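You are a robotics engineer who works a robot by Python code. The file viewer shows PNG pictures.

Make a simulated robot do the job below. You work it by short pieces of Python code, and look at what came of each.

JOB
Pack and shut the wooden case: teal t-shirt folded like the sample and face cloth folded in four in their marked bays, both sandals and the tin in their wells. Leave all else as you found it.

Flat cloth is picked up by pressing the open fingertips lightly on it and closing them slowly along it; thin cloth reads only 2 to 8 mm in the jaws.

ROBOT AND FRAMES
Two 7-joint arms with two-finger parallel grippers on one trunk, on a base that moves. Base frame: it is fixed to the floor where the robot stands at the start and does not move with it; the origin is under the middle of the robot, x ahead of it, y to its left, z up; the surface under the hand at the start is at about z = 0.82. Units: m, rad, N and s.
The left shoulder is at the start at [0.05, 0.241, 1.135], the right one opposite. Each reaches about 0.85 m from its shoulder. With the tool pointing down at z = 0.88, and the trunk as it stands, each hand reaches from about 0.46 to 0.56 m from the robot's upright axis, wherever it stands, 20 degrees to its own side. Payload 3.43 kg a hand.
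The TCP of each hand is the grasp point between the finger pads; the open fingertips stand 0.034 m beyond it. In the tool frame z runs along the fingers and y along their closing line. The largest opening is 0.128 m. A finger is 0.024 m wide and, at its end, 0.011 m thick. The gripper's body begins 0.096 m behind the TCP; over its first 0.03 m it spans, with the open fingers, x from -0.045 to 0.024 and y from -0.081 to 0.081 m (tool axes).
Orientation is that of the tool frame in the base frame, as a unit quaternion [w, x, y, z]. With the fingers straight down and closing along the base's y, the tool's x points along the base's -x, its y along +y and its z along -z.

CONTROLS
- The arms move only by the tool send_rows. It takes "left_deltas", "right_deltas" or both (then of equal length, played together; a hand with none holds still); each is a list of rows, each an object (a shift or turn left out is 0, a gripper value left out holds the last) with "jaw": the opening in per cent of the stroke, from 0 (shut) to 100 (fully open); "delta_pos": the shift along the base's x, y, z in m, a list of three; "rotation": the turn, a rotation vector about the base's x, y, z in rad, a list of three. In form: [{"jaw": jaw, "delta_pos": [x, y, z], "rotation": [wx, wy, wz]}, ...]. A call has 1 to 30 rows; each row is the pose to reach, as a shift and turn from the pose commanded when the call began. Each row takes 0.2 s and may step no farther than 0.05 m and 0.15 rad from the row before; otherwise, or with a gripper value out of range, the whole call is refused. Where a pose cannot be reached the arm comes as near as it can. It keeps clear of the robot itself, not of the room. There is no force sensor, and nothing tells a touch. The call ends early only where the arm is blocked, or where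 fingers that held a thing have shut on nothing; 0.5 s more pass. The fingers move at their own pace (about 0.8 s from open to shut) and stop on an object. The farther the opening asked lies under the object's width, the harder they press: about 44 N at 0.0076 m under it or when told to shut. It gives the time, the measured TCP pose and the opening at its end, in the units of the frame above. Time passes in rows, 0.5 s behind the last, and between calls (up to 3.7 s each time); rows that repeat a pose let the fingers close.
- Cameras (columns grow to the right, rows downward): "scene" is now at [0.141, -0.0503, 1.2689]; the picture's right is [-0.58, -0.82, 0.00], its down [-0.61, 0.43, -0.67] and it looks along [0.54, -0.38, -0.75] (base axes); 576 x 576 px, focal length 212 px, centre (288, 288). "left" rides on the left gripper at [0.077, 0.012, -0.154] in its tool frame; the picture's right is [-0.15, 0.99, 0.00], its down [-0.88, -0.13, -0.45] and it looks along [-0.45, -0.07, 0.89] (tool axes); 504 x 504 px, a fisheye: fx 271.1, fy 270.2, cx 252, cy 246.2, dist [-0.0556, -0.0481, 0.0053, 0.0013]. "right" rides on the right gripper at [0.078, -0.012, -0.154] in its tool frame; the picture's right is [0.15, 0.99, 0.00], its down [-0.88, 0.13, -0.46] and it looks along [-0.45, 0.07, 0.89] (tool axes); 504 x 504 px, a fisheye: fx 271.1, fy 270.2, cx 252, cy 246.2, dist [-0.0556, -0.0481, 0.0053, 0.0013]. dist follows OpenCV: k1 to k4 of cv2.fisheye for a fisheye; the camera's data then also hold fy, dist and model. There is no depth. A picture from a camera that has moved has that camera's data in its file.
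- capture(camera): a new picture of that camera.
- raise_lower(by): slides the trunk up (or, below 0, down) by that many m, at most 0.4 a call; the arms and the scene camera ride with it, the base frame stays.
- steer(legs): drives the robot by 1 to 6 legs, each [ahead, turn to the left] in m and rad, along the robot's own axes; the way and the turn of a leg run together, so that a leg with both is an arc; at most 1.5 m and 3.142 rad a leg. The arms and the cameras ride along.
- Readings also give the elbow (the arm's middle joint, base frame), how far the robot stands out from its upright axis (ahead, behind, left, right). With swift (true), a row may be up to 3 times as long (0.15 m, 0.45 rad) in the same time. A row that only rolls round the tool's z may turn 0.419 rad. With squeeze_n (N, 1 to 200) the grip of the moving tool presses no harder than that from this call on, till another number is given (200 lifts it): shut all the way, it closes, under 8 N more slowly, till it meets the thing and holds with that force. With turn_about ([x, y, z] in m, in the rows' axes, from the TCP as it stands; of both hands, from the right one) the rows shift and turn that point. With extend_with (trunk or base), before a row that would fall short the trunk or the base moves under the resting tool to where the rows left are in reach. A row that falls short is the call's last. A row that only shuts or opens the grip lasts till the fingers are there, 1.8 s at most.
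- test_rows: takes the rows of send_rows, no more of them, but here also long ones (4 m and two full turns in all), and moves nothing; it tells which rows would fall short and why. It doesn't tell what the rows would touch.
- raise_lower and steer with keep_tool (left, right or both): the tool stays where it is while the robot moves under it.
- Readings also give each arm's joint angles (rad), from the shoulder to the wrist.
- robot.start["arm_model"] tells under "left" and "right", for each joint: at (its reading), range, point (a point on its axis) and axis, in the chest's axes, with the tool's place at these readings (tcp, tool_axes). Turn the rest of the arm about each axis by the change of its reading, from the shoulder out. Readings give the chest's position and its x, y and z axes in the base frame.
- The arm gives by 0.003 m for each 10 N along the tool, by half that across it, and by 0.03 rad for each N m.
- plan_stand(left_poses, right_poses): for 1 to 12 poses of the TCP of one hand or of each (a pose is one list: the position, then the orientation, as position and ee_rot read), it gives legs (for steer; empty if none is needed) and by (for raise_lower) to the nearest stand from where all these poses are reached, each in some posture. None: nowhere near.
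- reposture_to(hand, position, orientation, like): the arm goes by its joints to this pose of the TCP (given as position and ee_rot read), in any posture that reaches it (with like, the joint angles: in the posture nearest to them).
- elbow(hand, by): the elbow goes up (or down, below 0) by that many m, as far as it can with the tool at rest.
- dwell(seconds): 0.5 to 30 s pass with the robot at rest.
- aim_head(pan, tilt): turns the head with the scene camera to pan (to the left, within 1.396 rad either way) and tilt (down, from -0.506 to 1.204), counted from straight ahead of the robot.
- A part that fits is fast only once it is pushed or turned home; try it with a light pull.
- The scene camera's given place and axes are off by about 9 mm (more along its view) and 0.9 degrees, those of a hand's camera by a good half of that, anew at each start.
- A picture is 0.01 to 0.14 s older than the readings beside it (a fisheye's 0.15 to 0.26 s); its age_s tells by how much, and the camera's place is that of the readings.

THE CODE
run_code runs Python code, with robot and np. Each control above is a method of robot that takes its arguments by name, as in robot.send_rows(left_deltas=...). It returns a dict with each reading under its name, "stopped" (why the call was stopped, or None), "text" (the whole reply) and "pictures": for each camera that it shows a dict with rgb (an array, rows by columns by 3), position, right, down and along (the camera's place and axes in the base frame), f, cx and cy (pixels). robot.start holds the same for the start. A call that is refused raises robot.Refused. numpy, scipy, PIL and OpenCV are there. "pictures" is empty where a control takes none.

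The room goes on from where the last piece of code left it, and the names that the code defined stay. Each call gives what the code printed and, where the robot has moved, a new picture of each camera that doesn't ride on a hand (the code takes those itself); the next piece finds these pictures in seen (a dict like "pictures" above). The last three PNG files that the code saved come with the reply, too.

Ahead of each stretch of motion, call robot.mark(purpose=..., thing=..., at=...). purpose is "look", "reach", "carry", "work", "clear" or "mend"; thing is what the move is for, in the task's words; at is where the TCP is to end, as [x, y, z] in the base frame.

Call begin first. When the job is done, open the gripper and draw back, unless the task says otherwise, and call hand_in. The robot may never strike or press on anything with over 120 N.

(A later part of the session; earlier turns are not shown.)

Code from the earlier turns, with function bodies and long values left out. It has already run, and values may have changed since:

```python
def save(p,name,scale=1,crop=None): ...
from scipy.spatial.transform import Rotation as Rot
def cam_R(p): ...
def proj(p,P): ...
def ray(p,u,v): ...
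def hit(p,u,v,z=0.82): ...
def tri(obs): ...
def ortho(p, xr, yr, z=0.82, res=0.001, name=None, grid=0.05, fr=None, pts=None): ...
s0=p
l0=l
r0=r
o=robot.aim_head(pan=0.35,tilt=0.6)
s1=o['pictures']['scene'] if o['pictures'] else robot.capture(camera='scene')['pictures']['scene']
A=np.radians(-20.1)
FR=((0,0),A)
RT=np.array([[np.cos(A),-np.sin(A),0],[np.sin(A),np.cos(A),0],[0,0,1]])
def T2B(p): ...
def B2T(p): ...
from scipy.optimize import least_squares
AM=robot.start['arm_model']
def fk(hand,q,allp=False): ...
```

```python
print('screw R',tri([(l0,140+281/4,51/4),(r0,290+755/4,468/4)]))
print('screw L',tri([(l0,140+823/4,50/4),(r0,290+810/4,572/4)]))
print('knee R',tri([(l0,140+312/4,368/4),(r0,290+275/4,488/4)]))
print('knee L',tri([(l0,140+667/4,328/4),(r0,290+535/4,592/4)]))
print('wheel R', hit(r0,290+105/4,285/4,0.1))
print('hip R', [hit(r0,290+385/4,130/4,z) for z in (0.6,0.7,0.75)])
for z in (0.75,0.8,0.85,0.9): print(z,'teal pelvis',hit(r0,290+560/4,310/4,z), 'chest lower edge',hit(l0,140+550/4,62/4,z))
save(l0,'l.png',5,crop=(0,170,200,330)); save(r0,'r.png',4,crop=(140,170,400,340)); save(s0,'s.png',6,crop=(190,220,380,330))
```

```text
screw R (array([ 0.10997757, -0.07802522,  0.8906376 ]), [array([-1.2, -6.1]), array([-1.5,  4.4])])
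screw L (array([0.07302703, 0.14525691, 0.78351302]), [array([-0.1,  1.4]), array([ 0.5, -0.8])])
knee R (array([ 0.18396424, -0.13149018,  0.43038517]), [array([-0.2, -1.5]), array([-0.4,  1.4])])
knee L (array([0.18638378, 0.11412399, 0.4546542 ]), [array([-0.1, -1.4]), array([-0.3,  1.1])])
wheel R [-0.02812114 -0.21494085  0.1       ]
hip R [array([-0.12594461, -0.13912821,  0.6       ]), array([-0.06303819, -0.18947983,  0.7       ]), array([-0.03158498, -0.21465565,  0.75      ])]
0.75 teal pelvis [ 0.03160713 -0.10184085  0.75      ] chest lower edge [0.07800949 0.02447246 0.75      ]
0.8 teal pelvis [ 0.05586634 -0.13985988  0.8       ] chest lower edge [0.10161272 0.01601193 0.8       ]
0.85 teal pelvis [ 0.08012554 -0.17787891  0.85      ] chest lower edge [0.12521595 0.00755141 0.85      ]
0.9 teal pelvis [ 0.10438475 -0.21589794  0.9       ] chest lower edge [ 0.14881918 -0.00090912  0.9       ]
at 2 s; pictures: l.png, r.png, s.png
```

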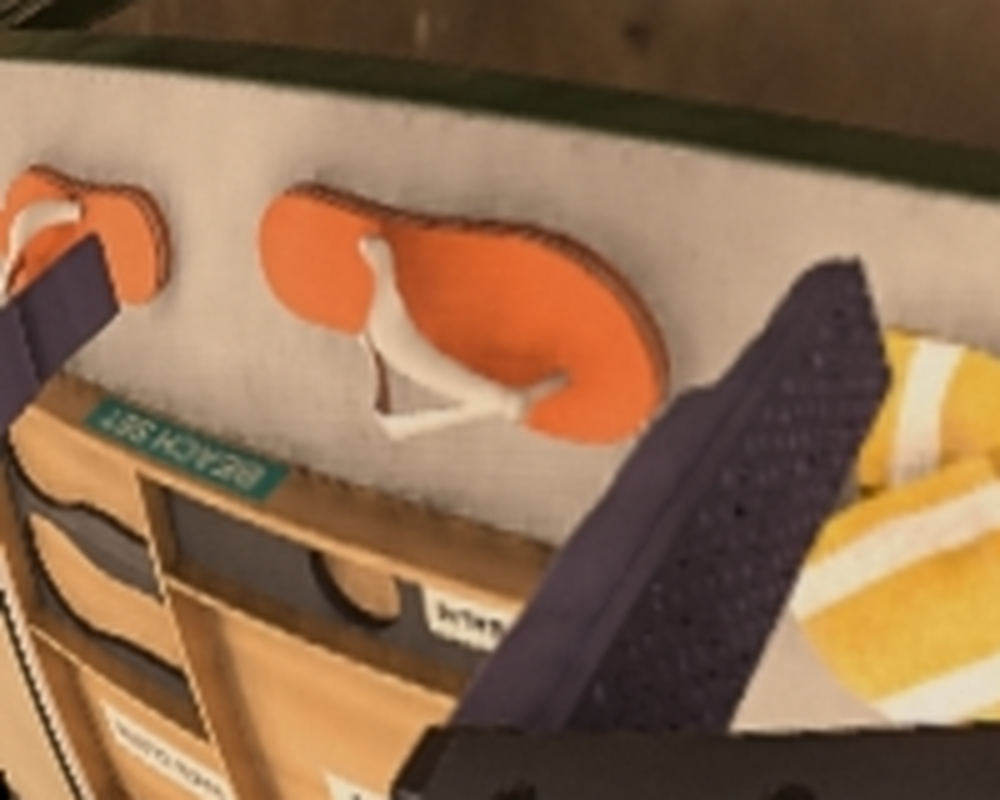

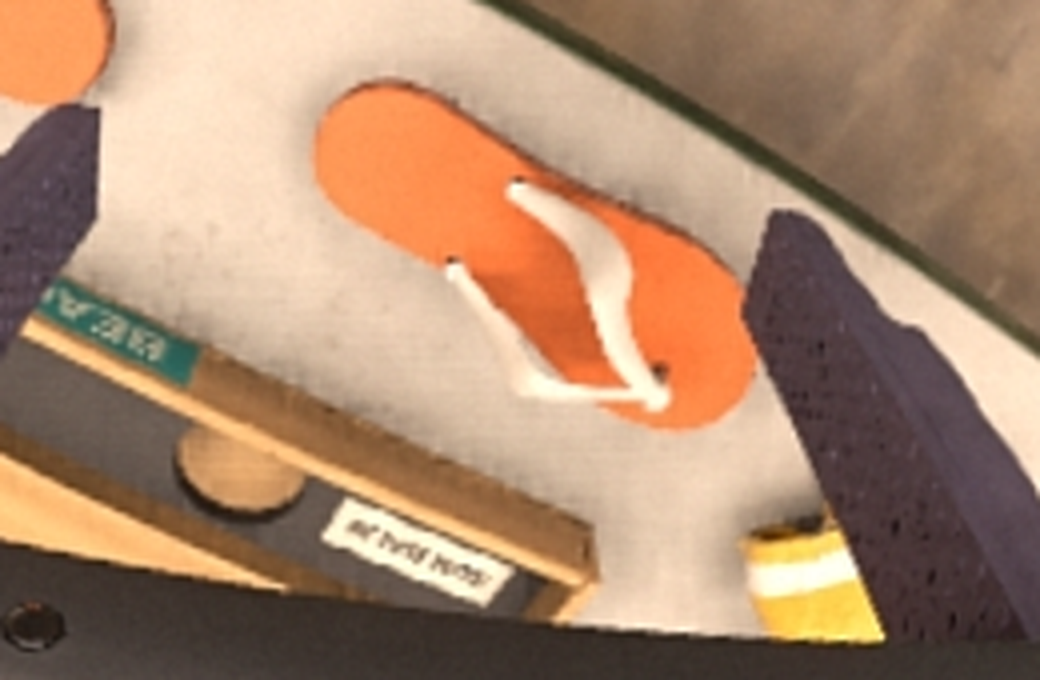

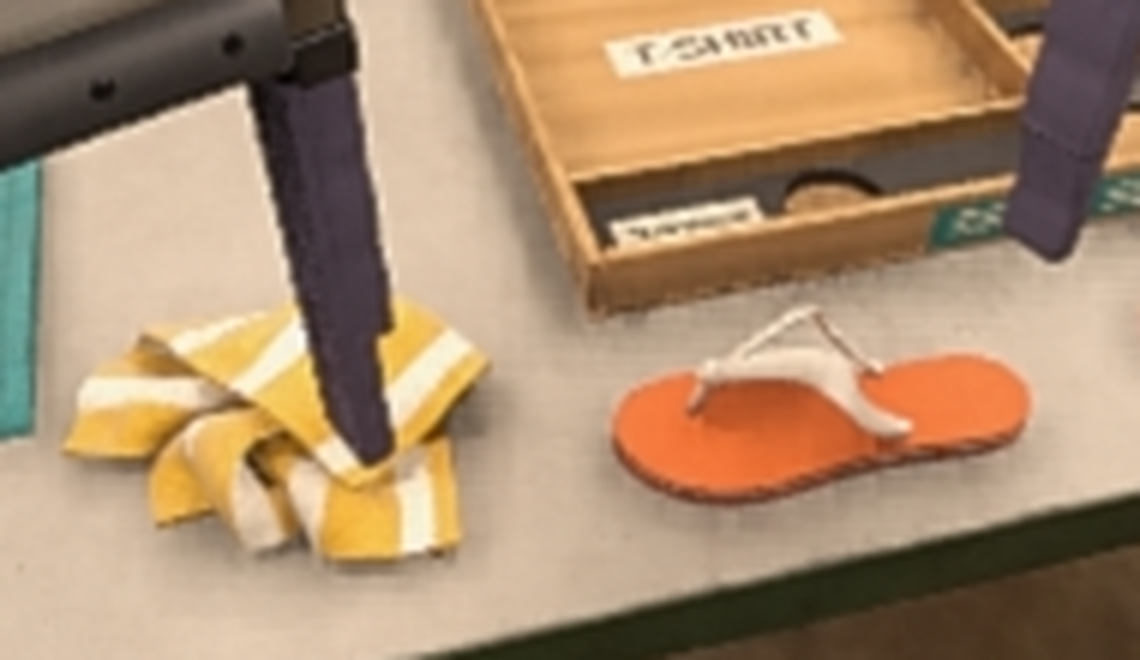

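```python
def tT(obs):
    X,e=tri(obs); return np.round(B2T(X),4),e
print('case bottom corner',tT([(s0,190+590/6,220+318/6),(r0,140+592/4,170+522/4)]))
print('case top corner',tT([(s0,190+597/6,220+262/6),(r0,140+598/4,170+583/4)]))
print('toe post base',tT([(s0,190+694/6,220+412/6),(l0,565/5,170+378/5),(r0,140+660/4,170+370/4)]))
print('toe post top',tT([(s0,190+712/6,220+368/6),(l0,517/5,170+410/5),(r0,140+655/4,170+398/4)]))
print('strap end near',tT([(s0,190+905/6,220+430/6),(l0,370/5,170+243/5),(r0,140+516/4,170+186/4)]))
print('strap top far',tT([(s0,190+812/6,220+310/6),(l0,392/5,170+435/5),(r0,140+520/4,170+385/4)]))
print('label corner top',tT([(l0,266/5,170+503/5),(r0,140+187/4,170+387/4),(s0,190+935/6,220+210/6)]))
print('label corner bot',tT([(l0,290/5,170+467/5),(r0,140+200/4,170+345/4),(s0,190+928/6,220+250/6)]))
# fingertips as a check of the scene camera
for h in('left','right'):
    P=np.array(robot.start[h+'_position'])
    for s in(-1,1): print(h,s,proj(s0,P+[0,s*0.066,-0.034])*2, proj(s1,P+[0,s*0.066,-0.034])*2, proj(l0 if h=='left' else r0,P+[0,s*0.066,-0.034])*2)
# lid corners (assume they lie over the case's sides)
def hit_plane(p,u,v,axis,val):
    d=B2T(ray(p,u,v)); o=B2T(p['position']); return o+d*(val-o[axis])/d[axis]
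print('lid top left',hit_plane(s0,496/2,157/2,1,-0.125),'lid top right',hit_plane(s0,795/2,150/2,1,-0.655))
save(s0,'s.png',5,crop=(230,60,450,290))
```

```text
case bottom corner (array([ 0.614 , -0.1238,  0.8056]), [array([-0.7, -1.2]), array([ 0. , -2.3])])
case top corner (array([ 0.6129, -0.1264,  0.8472]), [array([-1. , -1.8]), array([ 0.2, -3.5])])
toe post base (array([ 0.5269, -0.1493,  0.8198]), [array([-1.4, -1.5]), array([-0.3, -0.7]), array([-0.3, -2.8])])
toe post top (array([ 0.5275, -0.1567,  0.8463]), [array([-1.4, -1.3]), array([-0.5, -0.5]), array([-0.2, -2.7])])
strap end near (array([ 0.4879, -0.2393,  0.821 ]), [array([-1.6, -1.1]), array([-0.5, -0.8]), array([-0.6, -2.3])])
strap top far (array([ 0.5412, -0.209 ,  0.8581]), [array([-1.6, -1.5]), array([-0.5, -1.2]), array([-0.5, -2.6])])
label corner top (array([ 0.6142, -0.3132,  0.8365]), [array([-0. , -0.1]), array([-0.1, -2.6]), array([-0.9, -1.1])])
label corner bot (array([ 0.6113, -0.3144,  0.8104]), [array([ 0.2, -0.3]), array([-0.1, -2. ]), array([-0.6, -1. ])])
left -1 [493.34345281 576.72677415] [922.16316305 816.40074162] [341.12655274 474.70957809]
left 1 [324.52476466 658.61703841] [710.5504405 752.5544349] [675.46302349 429.76076848]
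right -1 [807.33633933 465.66058538] [2235.26510917 1354.04402635] [333.69535477 426.64531428]
right 1 [725.84894714 510.21136835] [1589.78686861 1129.61253987] [667.87750768 472.18241735]
lid top left [ 1.10114642 -0.125       1.20801173] lid top right [ 1.078171   -0.655       1.20940992]
at 2 s; pictures: s.png
```

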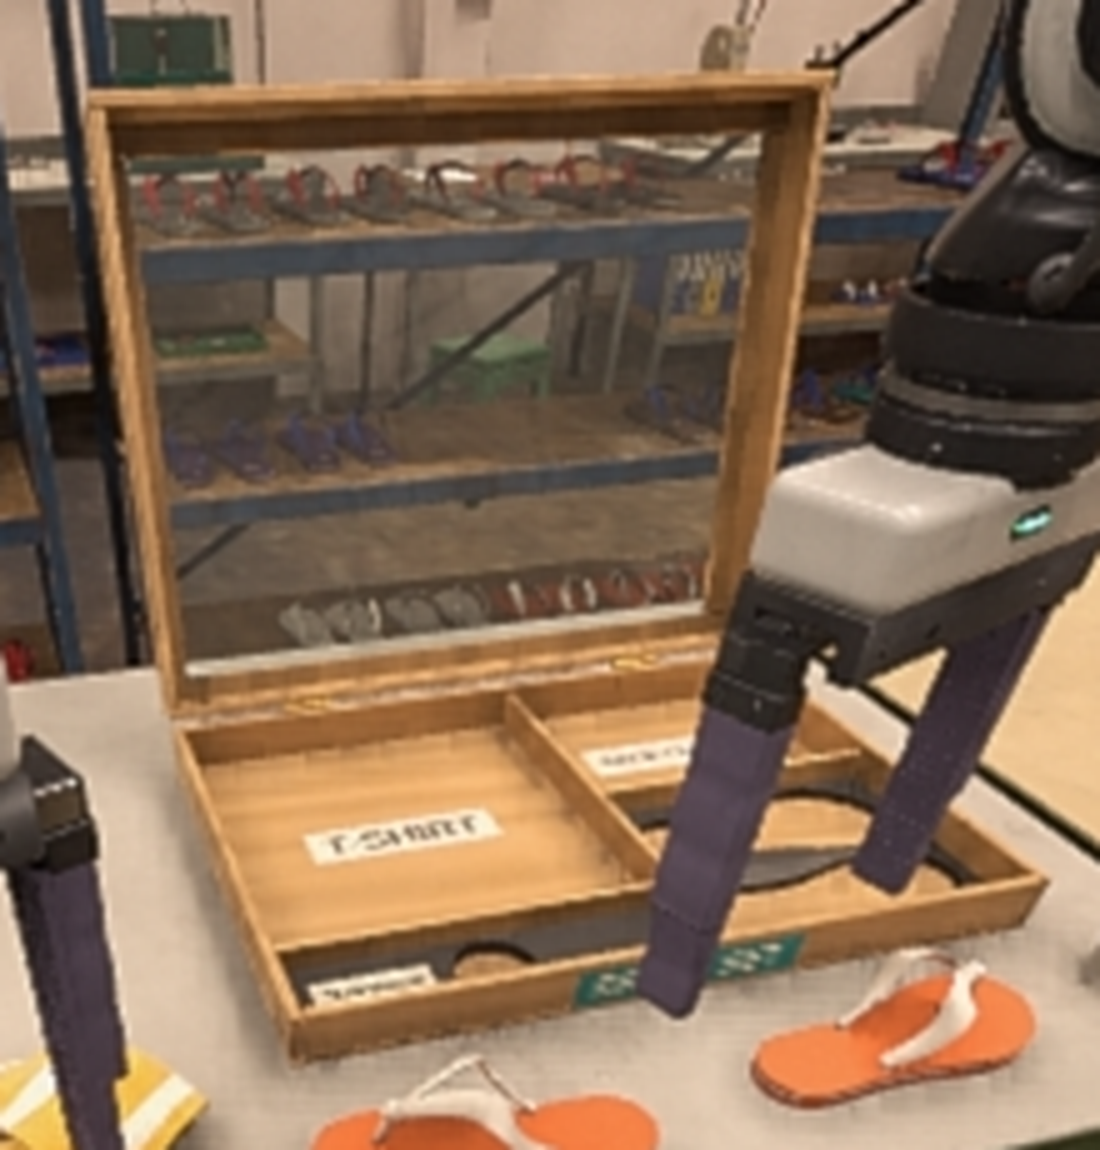

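```python
from scipy.spatial.transform import Slerp
def q2R(q): return Rot.from_quat([q[1],q[2],q[3],q[0]]).as_matrix()
def R2q(R):
    x,y,z,w=Rot.from_matrix(R).as_quat(); return [w,x,y,z]
R0=np.array([[-1,0,0],[0,1,0],[0,0,-1.]])
def Rz(d): return Rot.from_euler('z',d,degrees=True).as_matrix()
def ori(yaw,lean=0,leandir=0):
    # T-frame orientation: fingers down, yaw 0 = camera toward robot; fingers then lean toward leandir (deg)
    a=np.radians(leandir); ax=np.array([np.sin(a),-np.cos(a),0])
    return Rot.from_rotvec(ax*np.radians(lean)).as_matrix()@Rz(yaw)@R0
TIP=0.034
ST={}; CMD={}
def upd(o,sync=False):
    for k,v in o.items():
        if k not in('pictures','text'): ST[k]=v
    if sync:
        for h in('left','right'): CMD[h]=meas(h)
def meas(h):  # fingertip pose in T
    R=RT.T@q2R(ST[h+'_ee_rot']); return B2T(ST[h+'_position'])+R[:,2]*TIP,R
upd(o,True)
JAW={'left':100.,'right':100.}
def base_T():
    x,y,hd=ST['robot x, y, heading']; p=B2T([x,y,0]); return p[0],p[1],np.degrees(hd-A)
def row_of(h,p,R,jaw=None,c=None):
    p0,Rc=c or CMD[h]
    d={'delta_pos':[float(v) for v in T2B((p-R[:,2]*TIP)-(p0-Rc[:,2]*TIP))],'rotation':[float(v) for v in T2B(Rot.from_matrix(R@Rc.T).as_rotvec())]}
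    if jaw is not None: d['jaw']=float(np.clip(jaw,0,100))
    return d
def test(Lp=None,Rp=None,stand=None):
    kw={}
    for h,ps in(('left',Lp),('right',Rp)):
        if ps is None: continue
        rows=[]
        for q in ps:
            p,R=np.array(q[0],float),q[1]
            if stand is not None:
                bx,by,bh=base_T(); M=Rz(bh-stand[2])
                p=M@(p-[stand[0],stand[1],0])+[bx,by,0]; R=M@R
            rows.append(row_of(h,p,R))
        kw[h+'_deltas']=rows
    return robot.test_rows(**kw)
print(base_T())
z=0.81
r=test([((0.45,0.5,0.95),ori(45)),((0.51,0.51,0.88),ori(90)),((0.51,0.51,z),ori(90)),((0.37,0.52,z+.01),ori(90)),((0.54,0.52,z+.15),ori(90)),((0.70,0.52,z+.02),ori(90))],
       [((0.5,0.1,0.95),ori(-45)),((0.6,0.175,0.88),ori(-90)),((0.6,0.175,z),ori(-90)),((0.46,0.185,z+.01),ori(-90)),((0.54,0.185,z+.07),ori(-90)),((0.62,0.185,z+.02),ori(-90))],stand=(0.10,0.39,0))
print(r)
```

```text
(np.float64(0.0034865885487818937), np.float64(-0.004580796905725352), np.float64(20.32918311805233))
{'stopped': None, 'text': 'every row is in reach', 'every row is in reach': '', 'pictures': {}}
at 2 s; pictures: scene
```

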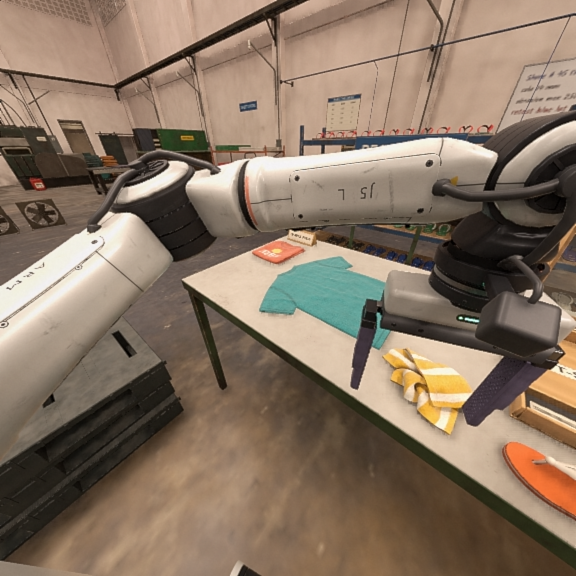

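```python
z=0.81
print('far',test([((0.55,0.5,0.95),ori(45)),((0.7,0.51,0.88),ori(90)),((0.87,0.51,z),ori(90,5,0)),((0.73,0.52,z+.15),ori(90)),((0.57,0.52,z+.02),ori(90))],
       [((0.6,0.1,0.95),ori(-45)),((0.7,0.175,0.88),ori(-90)),((0.81,0.175,z),ori(-90)),((0.73,0.185,z+.07),ori(-90)),((0.65,0.185,z+.02),ori(-90))],stand=(0.24,0.39,0))['text'])
print('half',test([((0.55,0.45,0.95),ori(0)),((0.56,0.3,0.9),ori(0,10,0)),((0.56,0.165,z),ori(0,15,0)),((0.56,0.39,z+.22),ori(0,15,0)),((0.56,0.61,z+.03),ori(0,5,0))],
       [((0.65,0.1,0.95),ori(-90)),((0.71,0.165,0.9),ori(-180)),((0.71,0.165,z),ori(-180,5,180)),((0.71,0.39,z+.22),ori(-180)),((0.71,0.61,z+.03),ori(-180,12,90))],stand=(0.24,0.39,0))['text'])
```

```text
far every row is in reach
half left hand would fall short: row 3, 4 (row 3: the arm would meet the robot's body; short by 0.085 m and 0.052 rad; another posture of the arm reaches the last pose; with extend_with the robot looks for a place from which the rows are in reach)
right hand would fall short: row 5 (row 5: the arm would meet the robot's body; short by 0.048 m and 0.035 rad; no clear posture reaches the last pose from here; it does with the tool turned by [0.524, 0.0, 0.0] rad about the base axes; with extend_with the robot looks for a place from which the rows are in reach)
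at 2 s; pictures: scene
```

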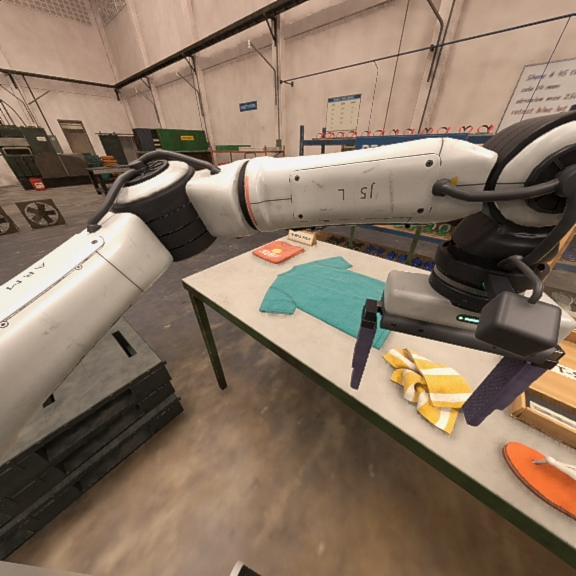

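```python
def brief():
    b=base_T(); print('t',ST['clock'],'base',np.round(b,3),'chest z',ST['chest position'][2],'out',ST['stands out'],'stopped',ST.get('stopped'))
    for h in('left','right'):
        p,R=meas(h); print(h,'tip',np.round(p,4),'err',np.round((p-CMD[h][0])*1000,1),'dir',np.round(R[:,2],2),'w',ST[h+'_width'],'q',ST[h+'_joint angles'],'elb',np.round(B2T(ST[h+'_elbow']),2))
PICS=[]
def cap(c):
    p=robot.capture(camera=c)['pictures'][c]; p=dict(p); p['cam']=c; p['st']=dict(ST); PICS.append(p); return p
def tcpB(p,R): return [float(v) for v in T2B(np.array(p)-R[:,2]*TIP)]
bx,by,bh=base_T(); tx,ty=0.10,0.39
hd=np.degrees(np.arctan2(ty-by,tx-bx)); dist=float(np.hypot(tx-bx,ty-by))
robot.mark(purpose="reach", thing="teal t-shirt", at=tcpB((0.468,0.328,1.01),R0))
o=robot.steer(legs=[[0,float(np.radians(hd-bh))],[dist,0],[0,float(np.radians(-hd))]]); upd(o,True)
o=robot.aim_head(pan=0.0,tilt=0.75); upd(o,True); brief()
s2=cap('scene'); l2=cap('left'); r2=cap('right')
save(s2,'s.png',2); save(l2,'l.png',2); save(r2,'r.png',2)
```

```text
t 11.2 base [ 0.102  0.394 -1.214] chest z 1.1353 out [0.42, 0.28, 0.3, 0.61] stopped None
left tip [0.47   0.326  1.0096] err [0. 0. 0.] dir [ 0.  0. -1.] w 0.1279 q [1.894, 0.042, -1.457, 1.557, -1.248, 1.695, -1.587] elb [0.45 0.62 1.24]
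right tip [ 0.4153 -0.0353  1.0007] err [0. 0. 0.] dir [ 0.  0. -1.] w 0.1279 q [2.84, 1.522, -2.4, 2.037, -1.319, 1.939, -2.606] elb [ 0.16 -0.15  1.16]
at 11 s; pictures: scene, s.png, l.png, r.png
```

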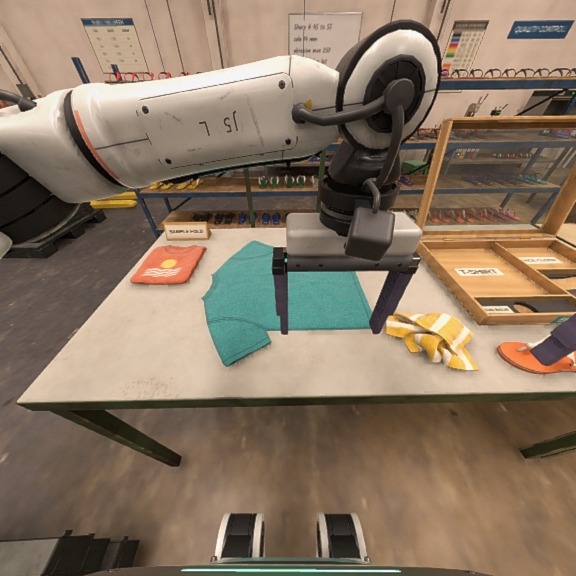

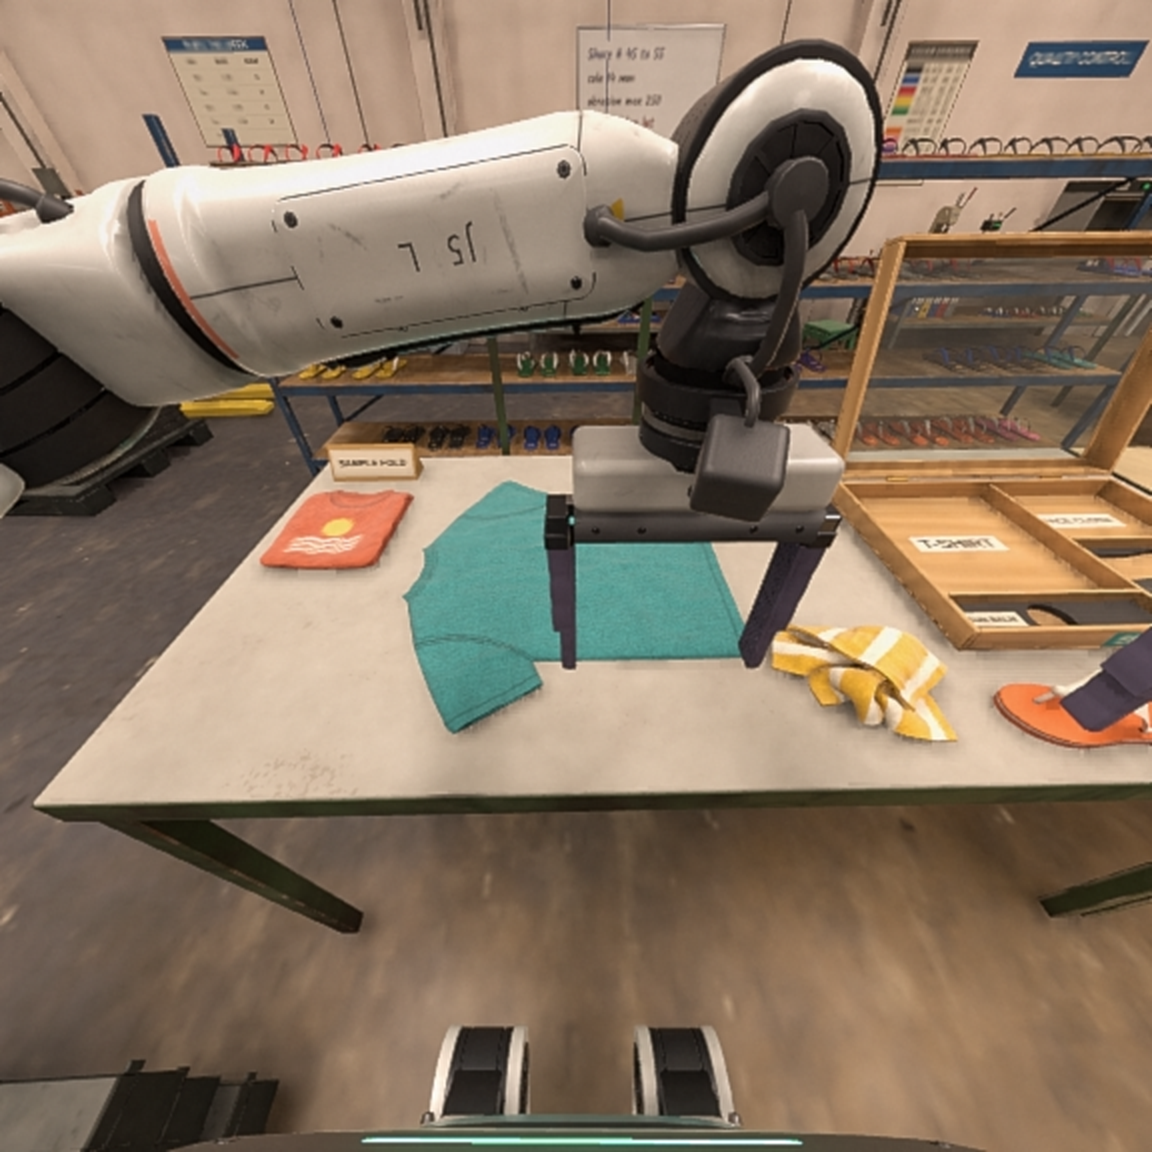

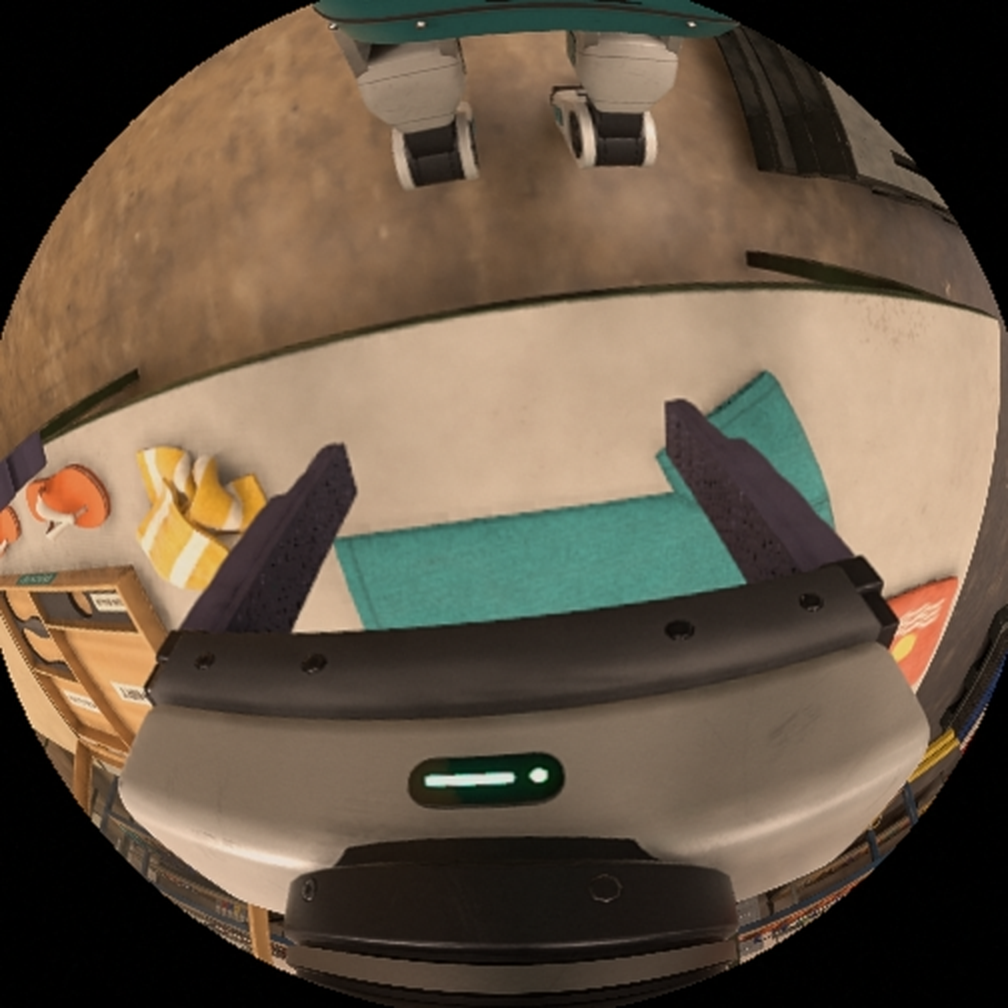

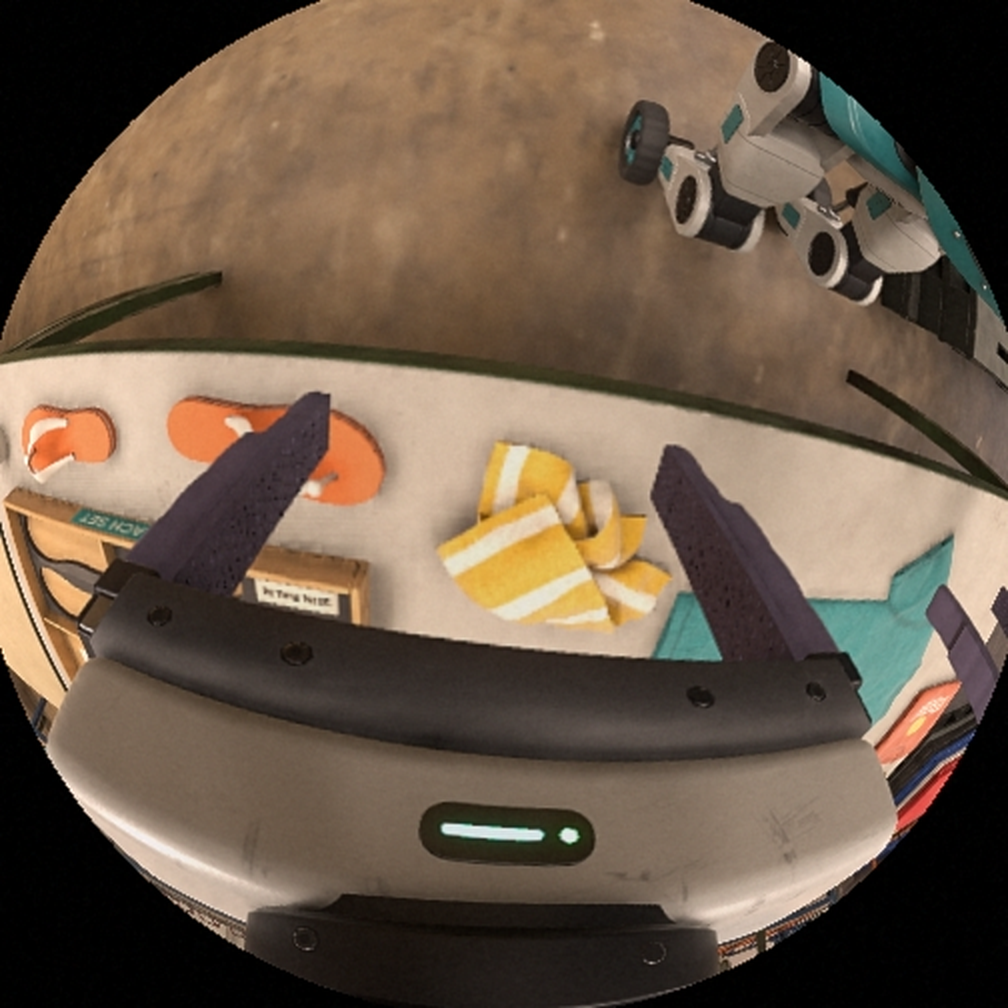

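```python
from scipy.interpolate import PchipInterpolator, CubicSpline
from scipy.spatial.transform import RotationSpline
def plan(paths,v=0.035,w=0.12,n=None,ease=True,hold=0,kind='pchip'):
    # paths: hand -> list of (tip position, R, jaw); all hands the same number of waypoints
    hs=list(paths); m=len(paths[hs[0]]); W={}
    for h in hs:
        W[h]=[(CMD[h][0],CMD[h][1],JAW[h])]
        for q in paths[h]:
            W[h].append((np.array(q[0],float),q[1] if q[1] is not None else W[h][-1][1],q[2] if len(q)>2 and q[2] is not None else W[h][-1][2]))
    vs=v if np.ndim(v) else [v]*m
    dur=[]
    for i in range(m):
        d=1e-3
        for h in hs:
            a,b=W[h][i],W[h][i+1]
            d=max(d,np.linalg.norm(b[0]-a[0])/vs[i],Rot.from_matrix(b[1]@a[1].T).magnitude()/w,abs(b[2]-a[2])/25)
        dur.append(d)
    t=np.r_[0,np.cumsum(dur)]
    N=n or max(1,int(np.ceil(t[-1]+(1.5 if ease else 0))))
    while True:
        if ease and N>=4:
            sp=np.ones(N); sp[0]=sp[-1]=0.4; sp[1]=sp[-2]=0.8
        else: sp=np.ones(N)
        ts=np.minimum(np.cumsum(sp)/sp.sum()*t[-1],t[-1])
        out={}; ok=True
        for h in hs:
            P=np.array([q[0] for q in W[h]])
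            f=PchipInterpolator(t,P) if kind=='pchip' else CubicSpline(t,P,bc_type='natural')
            Rs=Slerp(t,Rot.from_matrix(np.array([q[1] for q in W[h]])))(ts).as_matrix()
            J=np.interp(ts,t,[q[2] for q in W[h]])
            seq=[(f(ts[i]),Rs[i],J[i]) for i in range(N)]
            pr=W[h][0]
            for q in seq:
                if np.linalg.norm((q[0]-q[1][:,2]*TIP)-(pr[0]-pr[1][:,2]*TIP))>0.049 or Rot.from_matrix(q[1]@pr[1].T).magnitude()>0.147: ok=False
                pr=q
            out[h]=seq+[seq[-1]]*hold
        if ok: return out
        N+=1
def check(seqs):
    kw={}
    for h,s in seqs.items():
        k=int(np.ceil(len(s)/29)); ss=s[::-1][::k][::-1]
        kw[h+'_deltas']=[row_of(h,p,R) for p,R,j in ss]
    return robot.test_rows(**kw)['text']
def run(seqs,force=False,**extra):
    if not force:
        c=check(seqs)
        if 'every row is in reach' not in c or 'short' in c:
            print('NOT RUN:',c); return None
    N=len(next(iter(seqs.values())))
    for i in range(0,N,30):
        kw={h+'_deltas':[row_of(h,p,R,j) for p,R,j in s[i:i+30]] for h,s in seqs.items()}
        o=robot.send_rows(**kw,**extra); upd(o)
        for h,s in seqs.items():
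            q=s[i:i+30][-1]; CMD[h]=(q[0],q[1]); JAW[h]=q[2]
        if o['stopped']:
            print('STOPPED',o['text']); 
            for h in seqs: CMD[h]=meas(h)
            return o
    return o
def go(left=None,right=None,force=False,extra={},**kw):
    paths={h:p for h,p in(('left',left),('right',right)) if p}
    return run(plan(paths,**kw),force=force,**extra)
robot.mark(purpose="reach", thing="teal t-shirt", at=tcpB((0.525,0.485,0.89),R0))
o=go(left=[((0.52,0.485,0.89),ori(105),35)], right=[((0.60,0.18,0.89),ori(-90),35)])
brief()
s3=cap('scene'); l3=cap('left'); r3=cap('right')
save(s3,'s.png',2); save(l3,'l.png',2); save(r3,'r.png',2)
```

```text
t 15.5 base [ 0.102  0.394 -1.214] chest z 1.1353 out [0.57, 0.28, 0.44, 0.48] stopped None
left tip [0.5193 0.4853 0.8903] err [-0.7  0.3  0.3] dir [-0. -0. -1.] w 0.0439 q [1.817, 0.532, -1.78, 1.881, -1.391, 1.428, 0.024] elb [0.43 0.77 1.2 ]
right tip [0.5998 0.1801 0.8896] err [-0.2  0.1 -0.4] dir [-0.  0. -1.] w 0.0442 q [2.021, 0.613, -2.149, 1.6, -1.194, 1.274, -0.77] elb [ 0.39 -0.02  1.24]
at 16 s; pictures: scene, s.png, l.png, r.png
```

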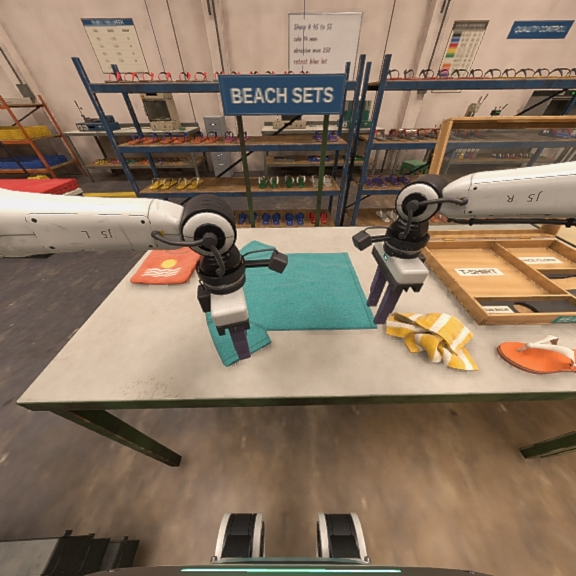

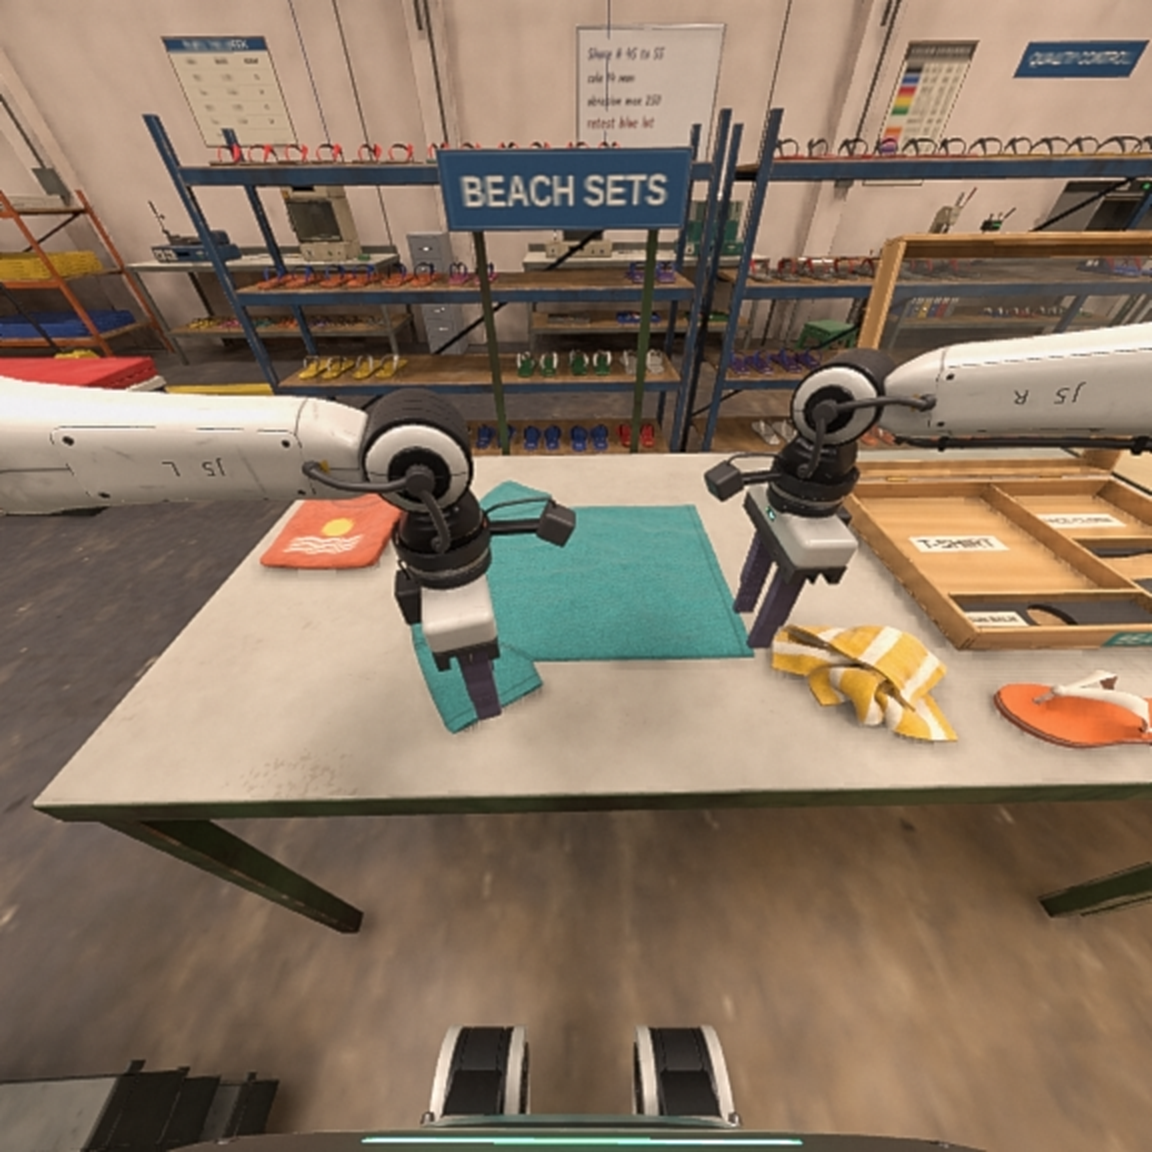

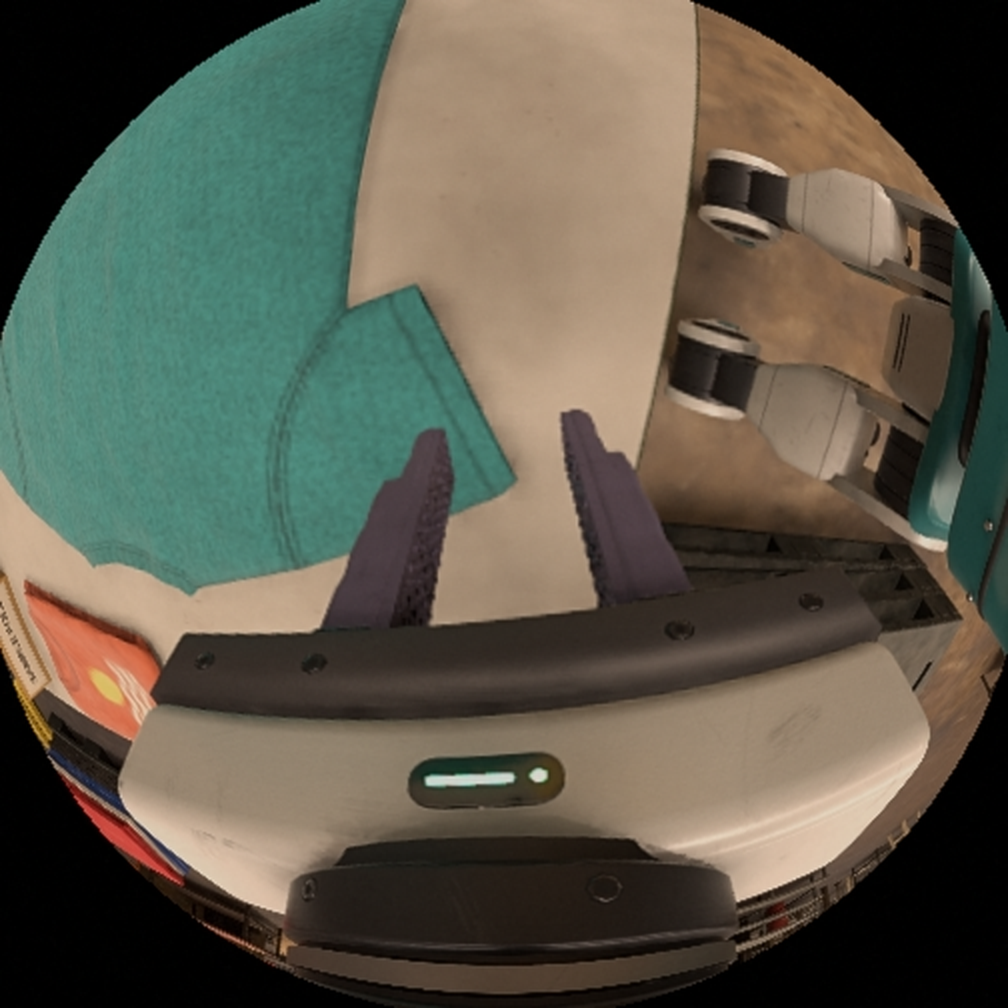

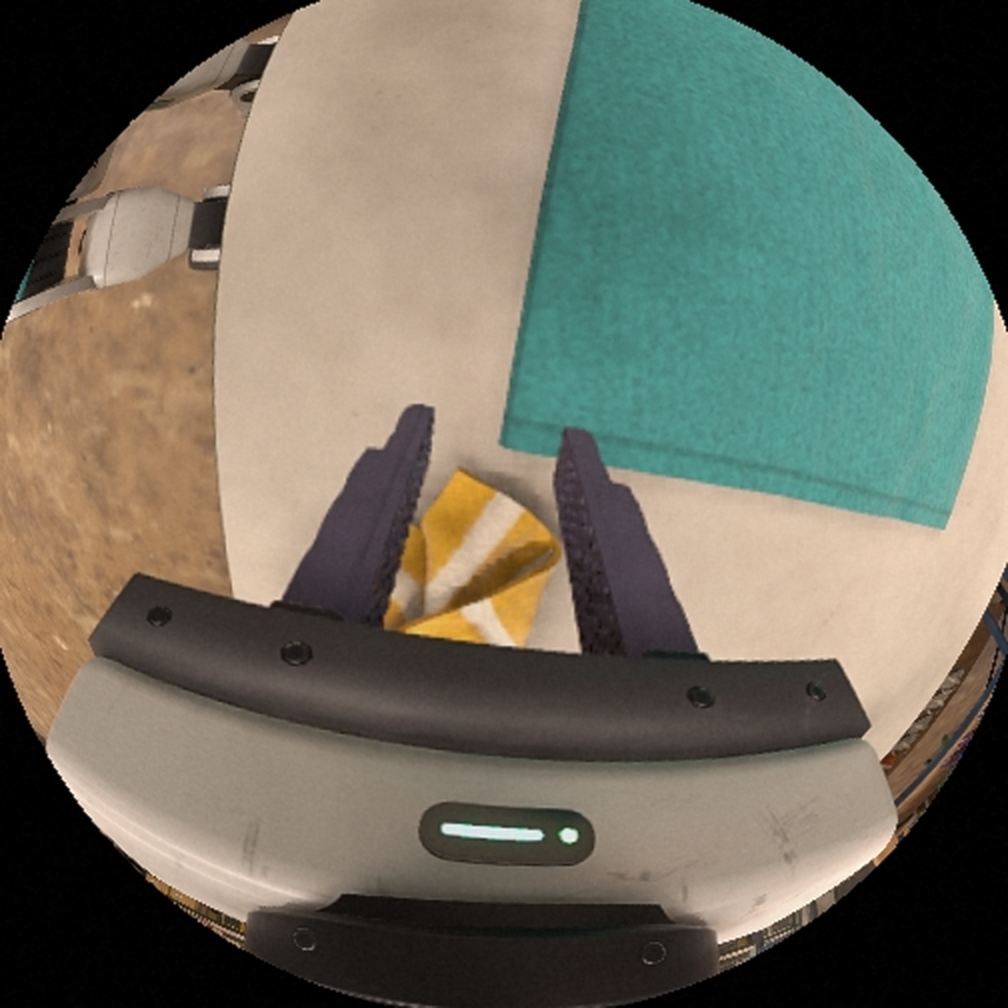

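```python
for p,c in((s0,'scene'),(s1,'scene'),(l0,'left'),(r0,'right')): p['cam']=c
OBS={
'hemN':[(s3,753,656),(l2,335,538),(r2,679,591),(r3,501,444),(s0,391,585),(s1,759,698)],
'hemF':[(s3,694,505),(r3,945,529)],
'slvT':[(s3,453,733),(l2,767,370),(r2,954,535),(l3,515,482),(s0,38,716),(s1,519,623)],
'slvL':[(s3,542,684),(l2,656,456),(r2,893,573),(l3,417,284),(s0,159,651),(s1,587,629)],
'pit':[(s3,534,661),(l2,674,491),(r2,888,600),(l3,347,309),(s0,157,630),(s1,593,615)],
'neckN':[(s2,404,596),(l3,192,596)],
'neckF':[(s2,423,548),(l3,92,567)],
'fcL':[(s2,773,668),(r2,673,578),(r3,460,467),(s0,401,589),(s1,766,714),(l0,530,609)],
'fcF':[(s2,957,740),(r2,497,442),(l2,139,451),(s0,533,623),(s1,901,868)],
'fcS':[(s2,823,705),(r2,647,516),(l0,498,547),(s0,432,615),(s1,782,762)],
'caseT':[(s2,975,631),(r2,369,563),(l2,134,568),(s0,579,527),(r0,579,631.5)],
'toe':[(s2,1037,701),(r2,332,480),(s0,611,577),(l0,226,491),(r0,610,525)],
'tabL':[(s2,33,803),(s1,364,560),(l2,998,319)],
}
CAL={c:np.zeros(6) for c in('scene','left','right')}
def fix(p,cal=None):
    if 'raw' in p: p=p['raw']
    c=(cal or CAL)[p['cam']]; R=cam_R(p); U,_,Vt=np.linalg.svd(R); R=U@Vt
    q=dict(p); q['raw']=p; q['position']=np.array(p['position'])+R@c[:3]; R2=R@Rot.from_rotvec(c[3:]).as_matrix()
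    q['right'],q['down'],q['along']=R2.T; return q
def BA(OBS,extra=None):
    names=list(OBS); cams=['scene','left','right']
    X0=[tri([(fix(p),u/2,v/2) for p,u,v in OBS[n]])[0] for n in names]
    def res(x):
        cal={c:x[6*i:6*i+6] for i,c in enumerate(cams)}; r=[]; cache={}
        def F(p):
            if id(p) not in cache: cache[id(p)]=fix(p,cal)
            return cache[id(p)]
        for k,n in enumerate(names):
            X=x[18+3*k:21+3*k]
            for p,u,v in OBS[n]: r+=list((proj(F(p),X)-[u/2,v/2])/0.6)
        for p,X,u,v in (extra or []): r+=list((proj(F(p),X)-[u/2,v/2])/1.2)
        for c in cams:
            s=1 if c=='scene' else 0.55
            r+=list(cal[c][:3]/(0.006*s))+list(cal[c][3:]/(0.01*s))
        return np.array(r)
    sol=least_squares(res,np.r_[np.concatenate([CAL[c] for c in cams]),np.ravel(X0)],loss='soft_l1',x_scale=0.01)
    cal={c:sol.x[6*i:6*i+6] for i,c in enumerate(cams)}
    for c in cams: print(c,np.round(cal[c][:3]*1000,1),np.round(np.degrees(cal[c][3:]),2))
    PT={}
    for k,n in enumerate(names):
        X=sol.x[18+3*k:21+3*k]; PT[n]=B2T(X)
        print(n,np.round(B2T(X),4),[tuple(float(e) for e in np.round(proj(fix(p,cal),X)-[u/2,v/2],1)) for p,u,v in OBS[n]])
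    return cal,PT
cal,PT=BA(OBS); CAL.update(cal)
for p,h in((l3,'left'),(r3,'right')):
    P,R=meas(h); w=ST[h+'_width']
    for s in(-1,1):
        X=T2B(P+R@[0.012,s*w/2,0]); X2=T2B(P+R@[0.012,s*(w/2+0.011),0]); X3=T2B(P+R@[-0.012,s*w/2,0])
        print(h,s,np.round(proj(fix(p),X)*2),np.round(proj(fix(p),X2)*2),np.round(proj(fix(p),X3)*2))
```

```text
scene [2.  1.8 3.4] [ 0.92 -0.57  0.39]
left [ 0.2  0.5 -5.6] [ 0.15  0.03 -0.62]
right [3.2 0.6 2.5] [ 0.03  0.05 -0.6 ]
hemN [0.606  0.1536 0.8162] [(1.0, 0.3), (0.2, -0.1), (0.3, 0.6), (0.1, -0.1), (0.1, -0.3), (0.0, 1.1)]
hemF [0.9986 0.1438 0.8008] [(-0.1, -0.4), (-0.2, -0.0)]
slvT [0.5075 0.5315 0.818 ] [(0.1, 0.1), (0.1, 0.0), (-0.4, -0.6), (-0.1, -0.2), (-0.4, -0.2), (0.0, -0.2)]
slvL [0.5687 0.4307 0.8184] [(0.8, 0.4), (-0.1, -0.7), (0.4, 0.7), (-0.1, 0.4), (0.4, -0.6), (-0.0, -0.0)]
pit [0.6035 0.4451 0.8194] [(-0.2, 0.3), (-0.1, 0.1), (0.3, -0.2), (-0.1, -0.1), (0.0, -0.1), (0.1, 0.0)]
neckN [0.7265 0.6476 0.8238] [(0.0, 0.0), (-0.0, 0.0)]
neckF [0.8448 0.6487 0.8223] [(0.0, 0.1), (-0.0, 0.0)]
fcL [0.5869 0.139  0.8213] [(-0.3, -1.0), (-0.1, -0.3), (0.1, 0.5), (-0.2, 0.4), (-0.3, -1.0), (0.1, -1.1)]
fcF [ 0.4847 -0.0279  0.8213] [(0.1, -0.2), (0.0, 0.1), (0.1, -0.1), (-0.0, -1.1), (-0.3, 0.6)]
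fcS [0.531  0.0983 0.8192] [(0.2, 0.3), (-0.4, -0.1), (0.6, 0.2), (0.3, 0.2), (0.1, -0.9)]
caseT [ 0.6128 -0.1208  0.8481] [(-0.9, 0.7), (-3.4, 12.3), (-6.5, 7.0), (-1.5, 1.2), (0.4, -1.6)]
toe [ 0.5265 -0.1477  0.8272] [(0.4, -0.2), (1.5, -1.5), (-0.1, -0.2), (-0.0, 0.1), (-0.6, 0.2)]
tabL [0.4422 0.9491 0.8149] [(0.1, 0.6), (0.1, -0.2), (0.3, 0.4)]
left -1 [441. 431.] [414. 435.] [452. 487.]
left 1 [556. 417.] [585. 413.] [562. 474.]
right -1 [438. 410.] [409. 406.] [432. 469.]
right 1 [558. 428.] [587. 433.] [546. 486.]
at 16 s; pictures: none, as the robot has not moved
```

```python
OBS['caseT']=[(s0,579,527),(r0,579,631.5)]
OBS['toe']=[(s2,1037,701),(s0,611,577),(l0,226,491),(r0,610,525)]
EX=[]
def tipX(h,s,out):
    P,R=meas(h); w=ST[h+'_width']; return T2B(P+R@[0.012,s*(w/2+0.011*out),0])
EX+=[(l3,tipX('left',-1,0),445,429),(l3,tipX('left',-1,1),417,433),(l3,tipX('left',1,0),559,412),(l3,tipX('left',1,1),587,410)]
EX+=[(r3,tipX('right',-1,0),435,406),(r3,tipX('right',-1,1),406,404),(r3,tipX('right',1,0),562,427),(r3,tipX('right',1,1),590,432)]
cal,PT=BA(OBS,EX); CAL.update(cal)
ZT=0.816
def oT(p,xr,yr,name=None,z=None,res=0.001,grid=0.05,pts=None):
    q=fix(p); q['cx']=q['cx']-0.5; q['cy']=q['cy']-0.5
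    return ortho(q,xr,yr,z=z or ZT+0.003,res=res,name=name,grid=grid,fr=FR,pts=pts)
def hT(p,u,v,z=None,s=2): return np.round(B2T(hit(fix(p),u/s,v/s,z or ZT+0.003)),4)
oT(s2,(0.4,1.2),(-0.2,1.0),'o1.png'); oT(s3,(0.4,1.2),(-0.2,1.0),'o2.png')
oT(s2,(0.75,1.1),(0.65,1.0),'o3.png',z=0.834,res=0.0004,grid=0.02)
print(hT(s3,694,505),hT(r3,945,529),hT(s2,510,481),hT(s1,680,513),hT(s1,706,533),hT(s1,692,541))
```

```text
scene [1.4 1.2 2.8] [ 0.93 -0.51  0.4 ]
left [-1.7  2.1 -6.1] [ 0.32  0.25 -0.51]
right [2.3 0.7 5.4] [-0.01  0.25 -0.57]
hemN [0.6061 0.1533 0.8167] [(1.0, 0.4), (0.1, 0.1), (0.3, 0.7), (0.0, -0.2), (0.2, -0.2), (0.0, 1.2)]
hemF [0.9939 0.1443 0.8035] [(-0.0, -0.1), (-0.1, -0.0)]
slvT [0.5082 0.5321 0.818 ] [(-0.1, 0.0), (0.1, 0.1), (-0.2, -0.6), (-0.1, -0.4), (-0.6, -0.1), (0.0, -0.2)]
slvL [0.5696 0.4312 0.818 ] [(0.7, 0.4), (0.1, -0.7), (0.5, 0.7), (-0.1, 0.2), (0.5, -0.5), (-0.0, 0.1)]
pit [0.6045 0.4456 0.8191] [(-0.3, 0.3), (0.1, 0.1), (0.3, -0.1), (-0.1, -0.2), (0.0, -0.0), (0.1, 0.1)]
neckN [0.7268 0.6475 0.8241] [(0.0, 0.1), (-0.0, 0.0)]
neckF [0.8448 0.6486 0.8223] [(0.0, 0.3), (-0.2, 0.1)]
fcL [0.5872 0.1388 0.8216] [(-0.3, -0.9), (-0.1, -0.2), (0.1, 0.4), (-0.1, 0.5), (-0.3, -0.9), (0.1, -1.1)]
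fcF [ 0.4846 -0.0277  0.8222] [(-0.1, -0.2), (-0.1, -0.2), (-0.2, 0.1), (-0.1, -1.0), (-0.5, 0.4)]
fcS [0.5311 0.0981 0.8199] [(0.1, 0.2), (-0.4, -0.2), (0.6, 0.2), (0.3, 0.2), (0.1, -0.9)]
caseT [ 0.6099 -0.1244  0.8561] [(-0.1, -0.2), (0.0, -0.1)]
toe [ 0.5258 -0.1473  0.8277] [(0.1, 0.0), (-0.2, 0.1), (0.0, 0.1), (-0.1, -0.0)]
tabL [0.4426 0.948  0.817 ] [(0.0, 0.3), (0.1, -0.4), (-0.1, 0.3)]
[0.9692 0.1525 0.819 ] [0.9711 0.1507 0.819 ] [1.0764 0.5218 0.819 ] [1.0725 0.532  0.819 ] [1.0132 0.4314 0.819 ] [0.9575 0.4385 0.819 ]
at 16 s; pictures: o1.png, o2.png, o3.png
```

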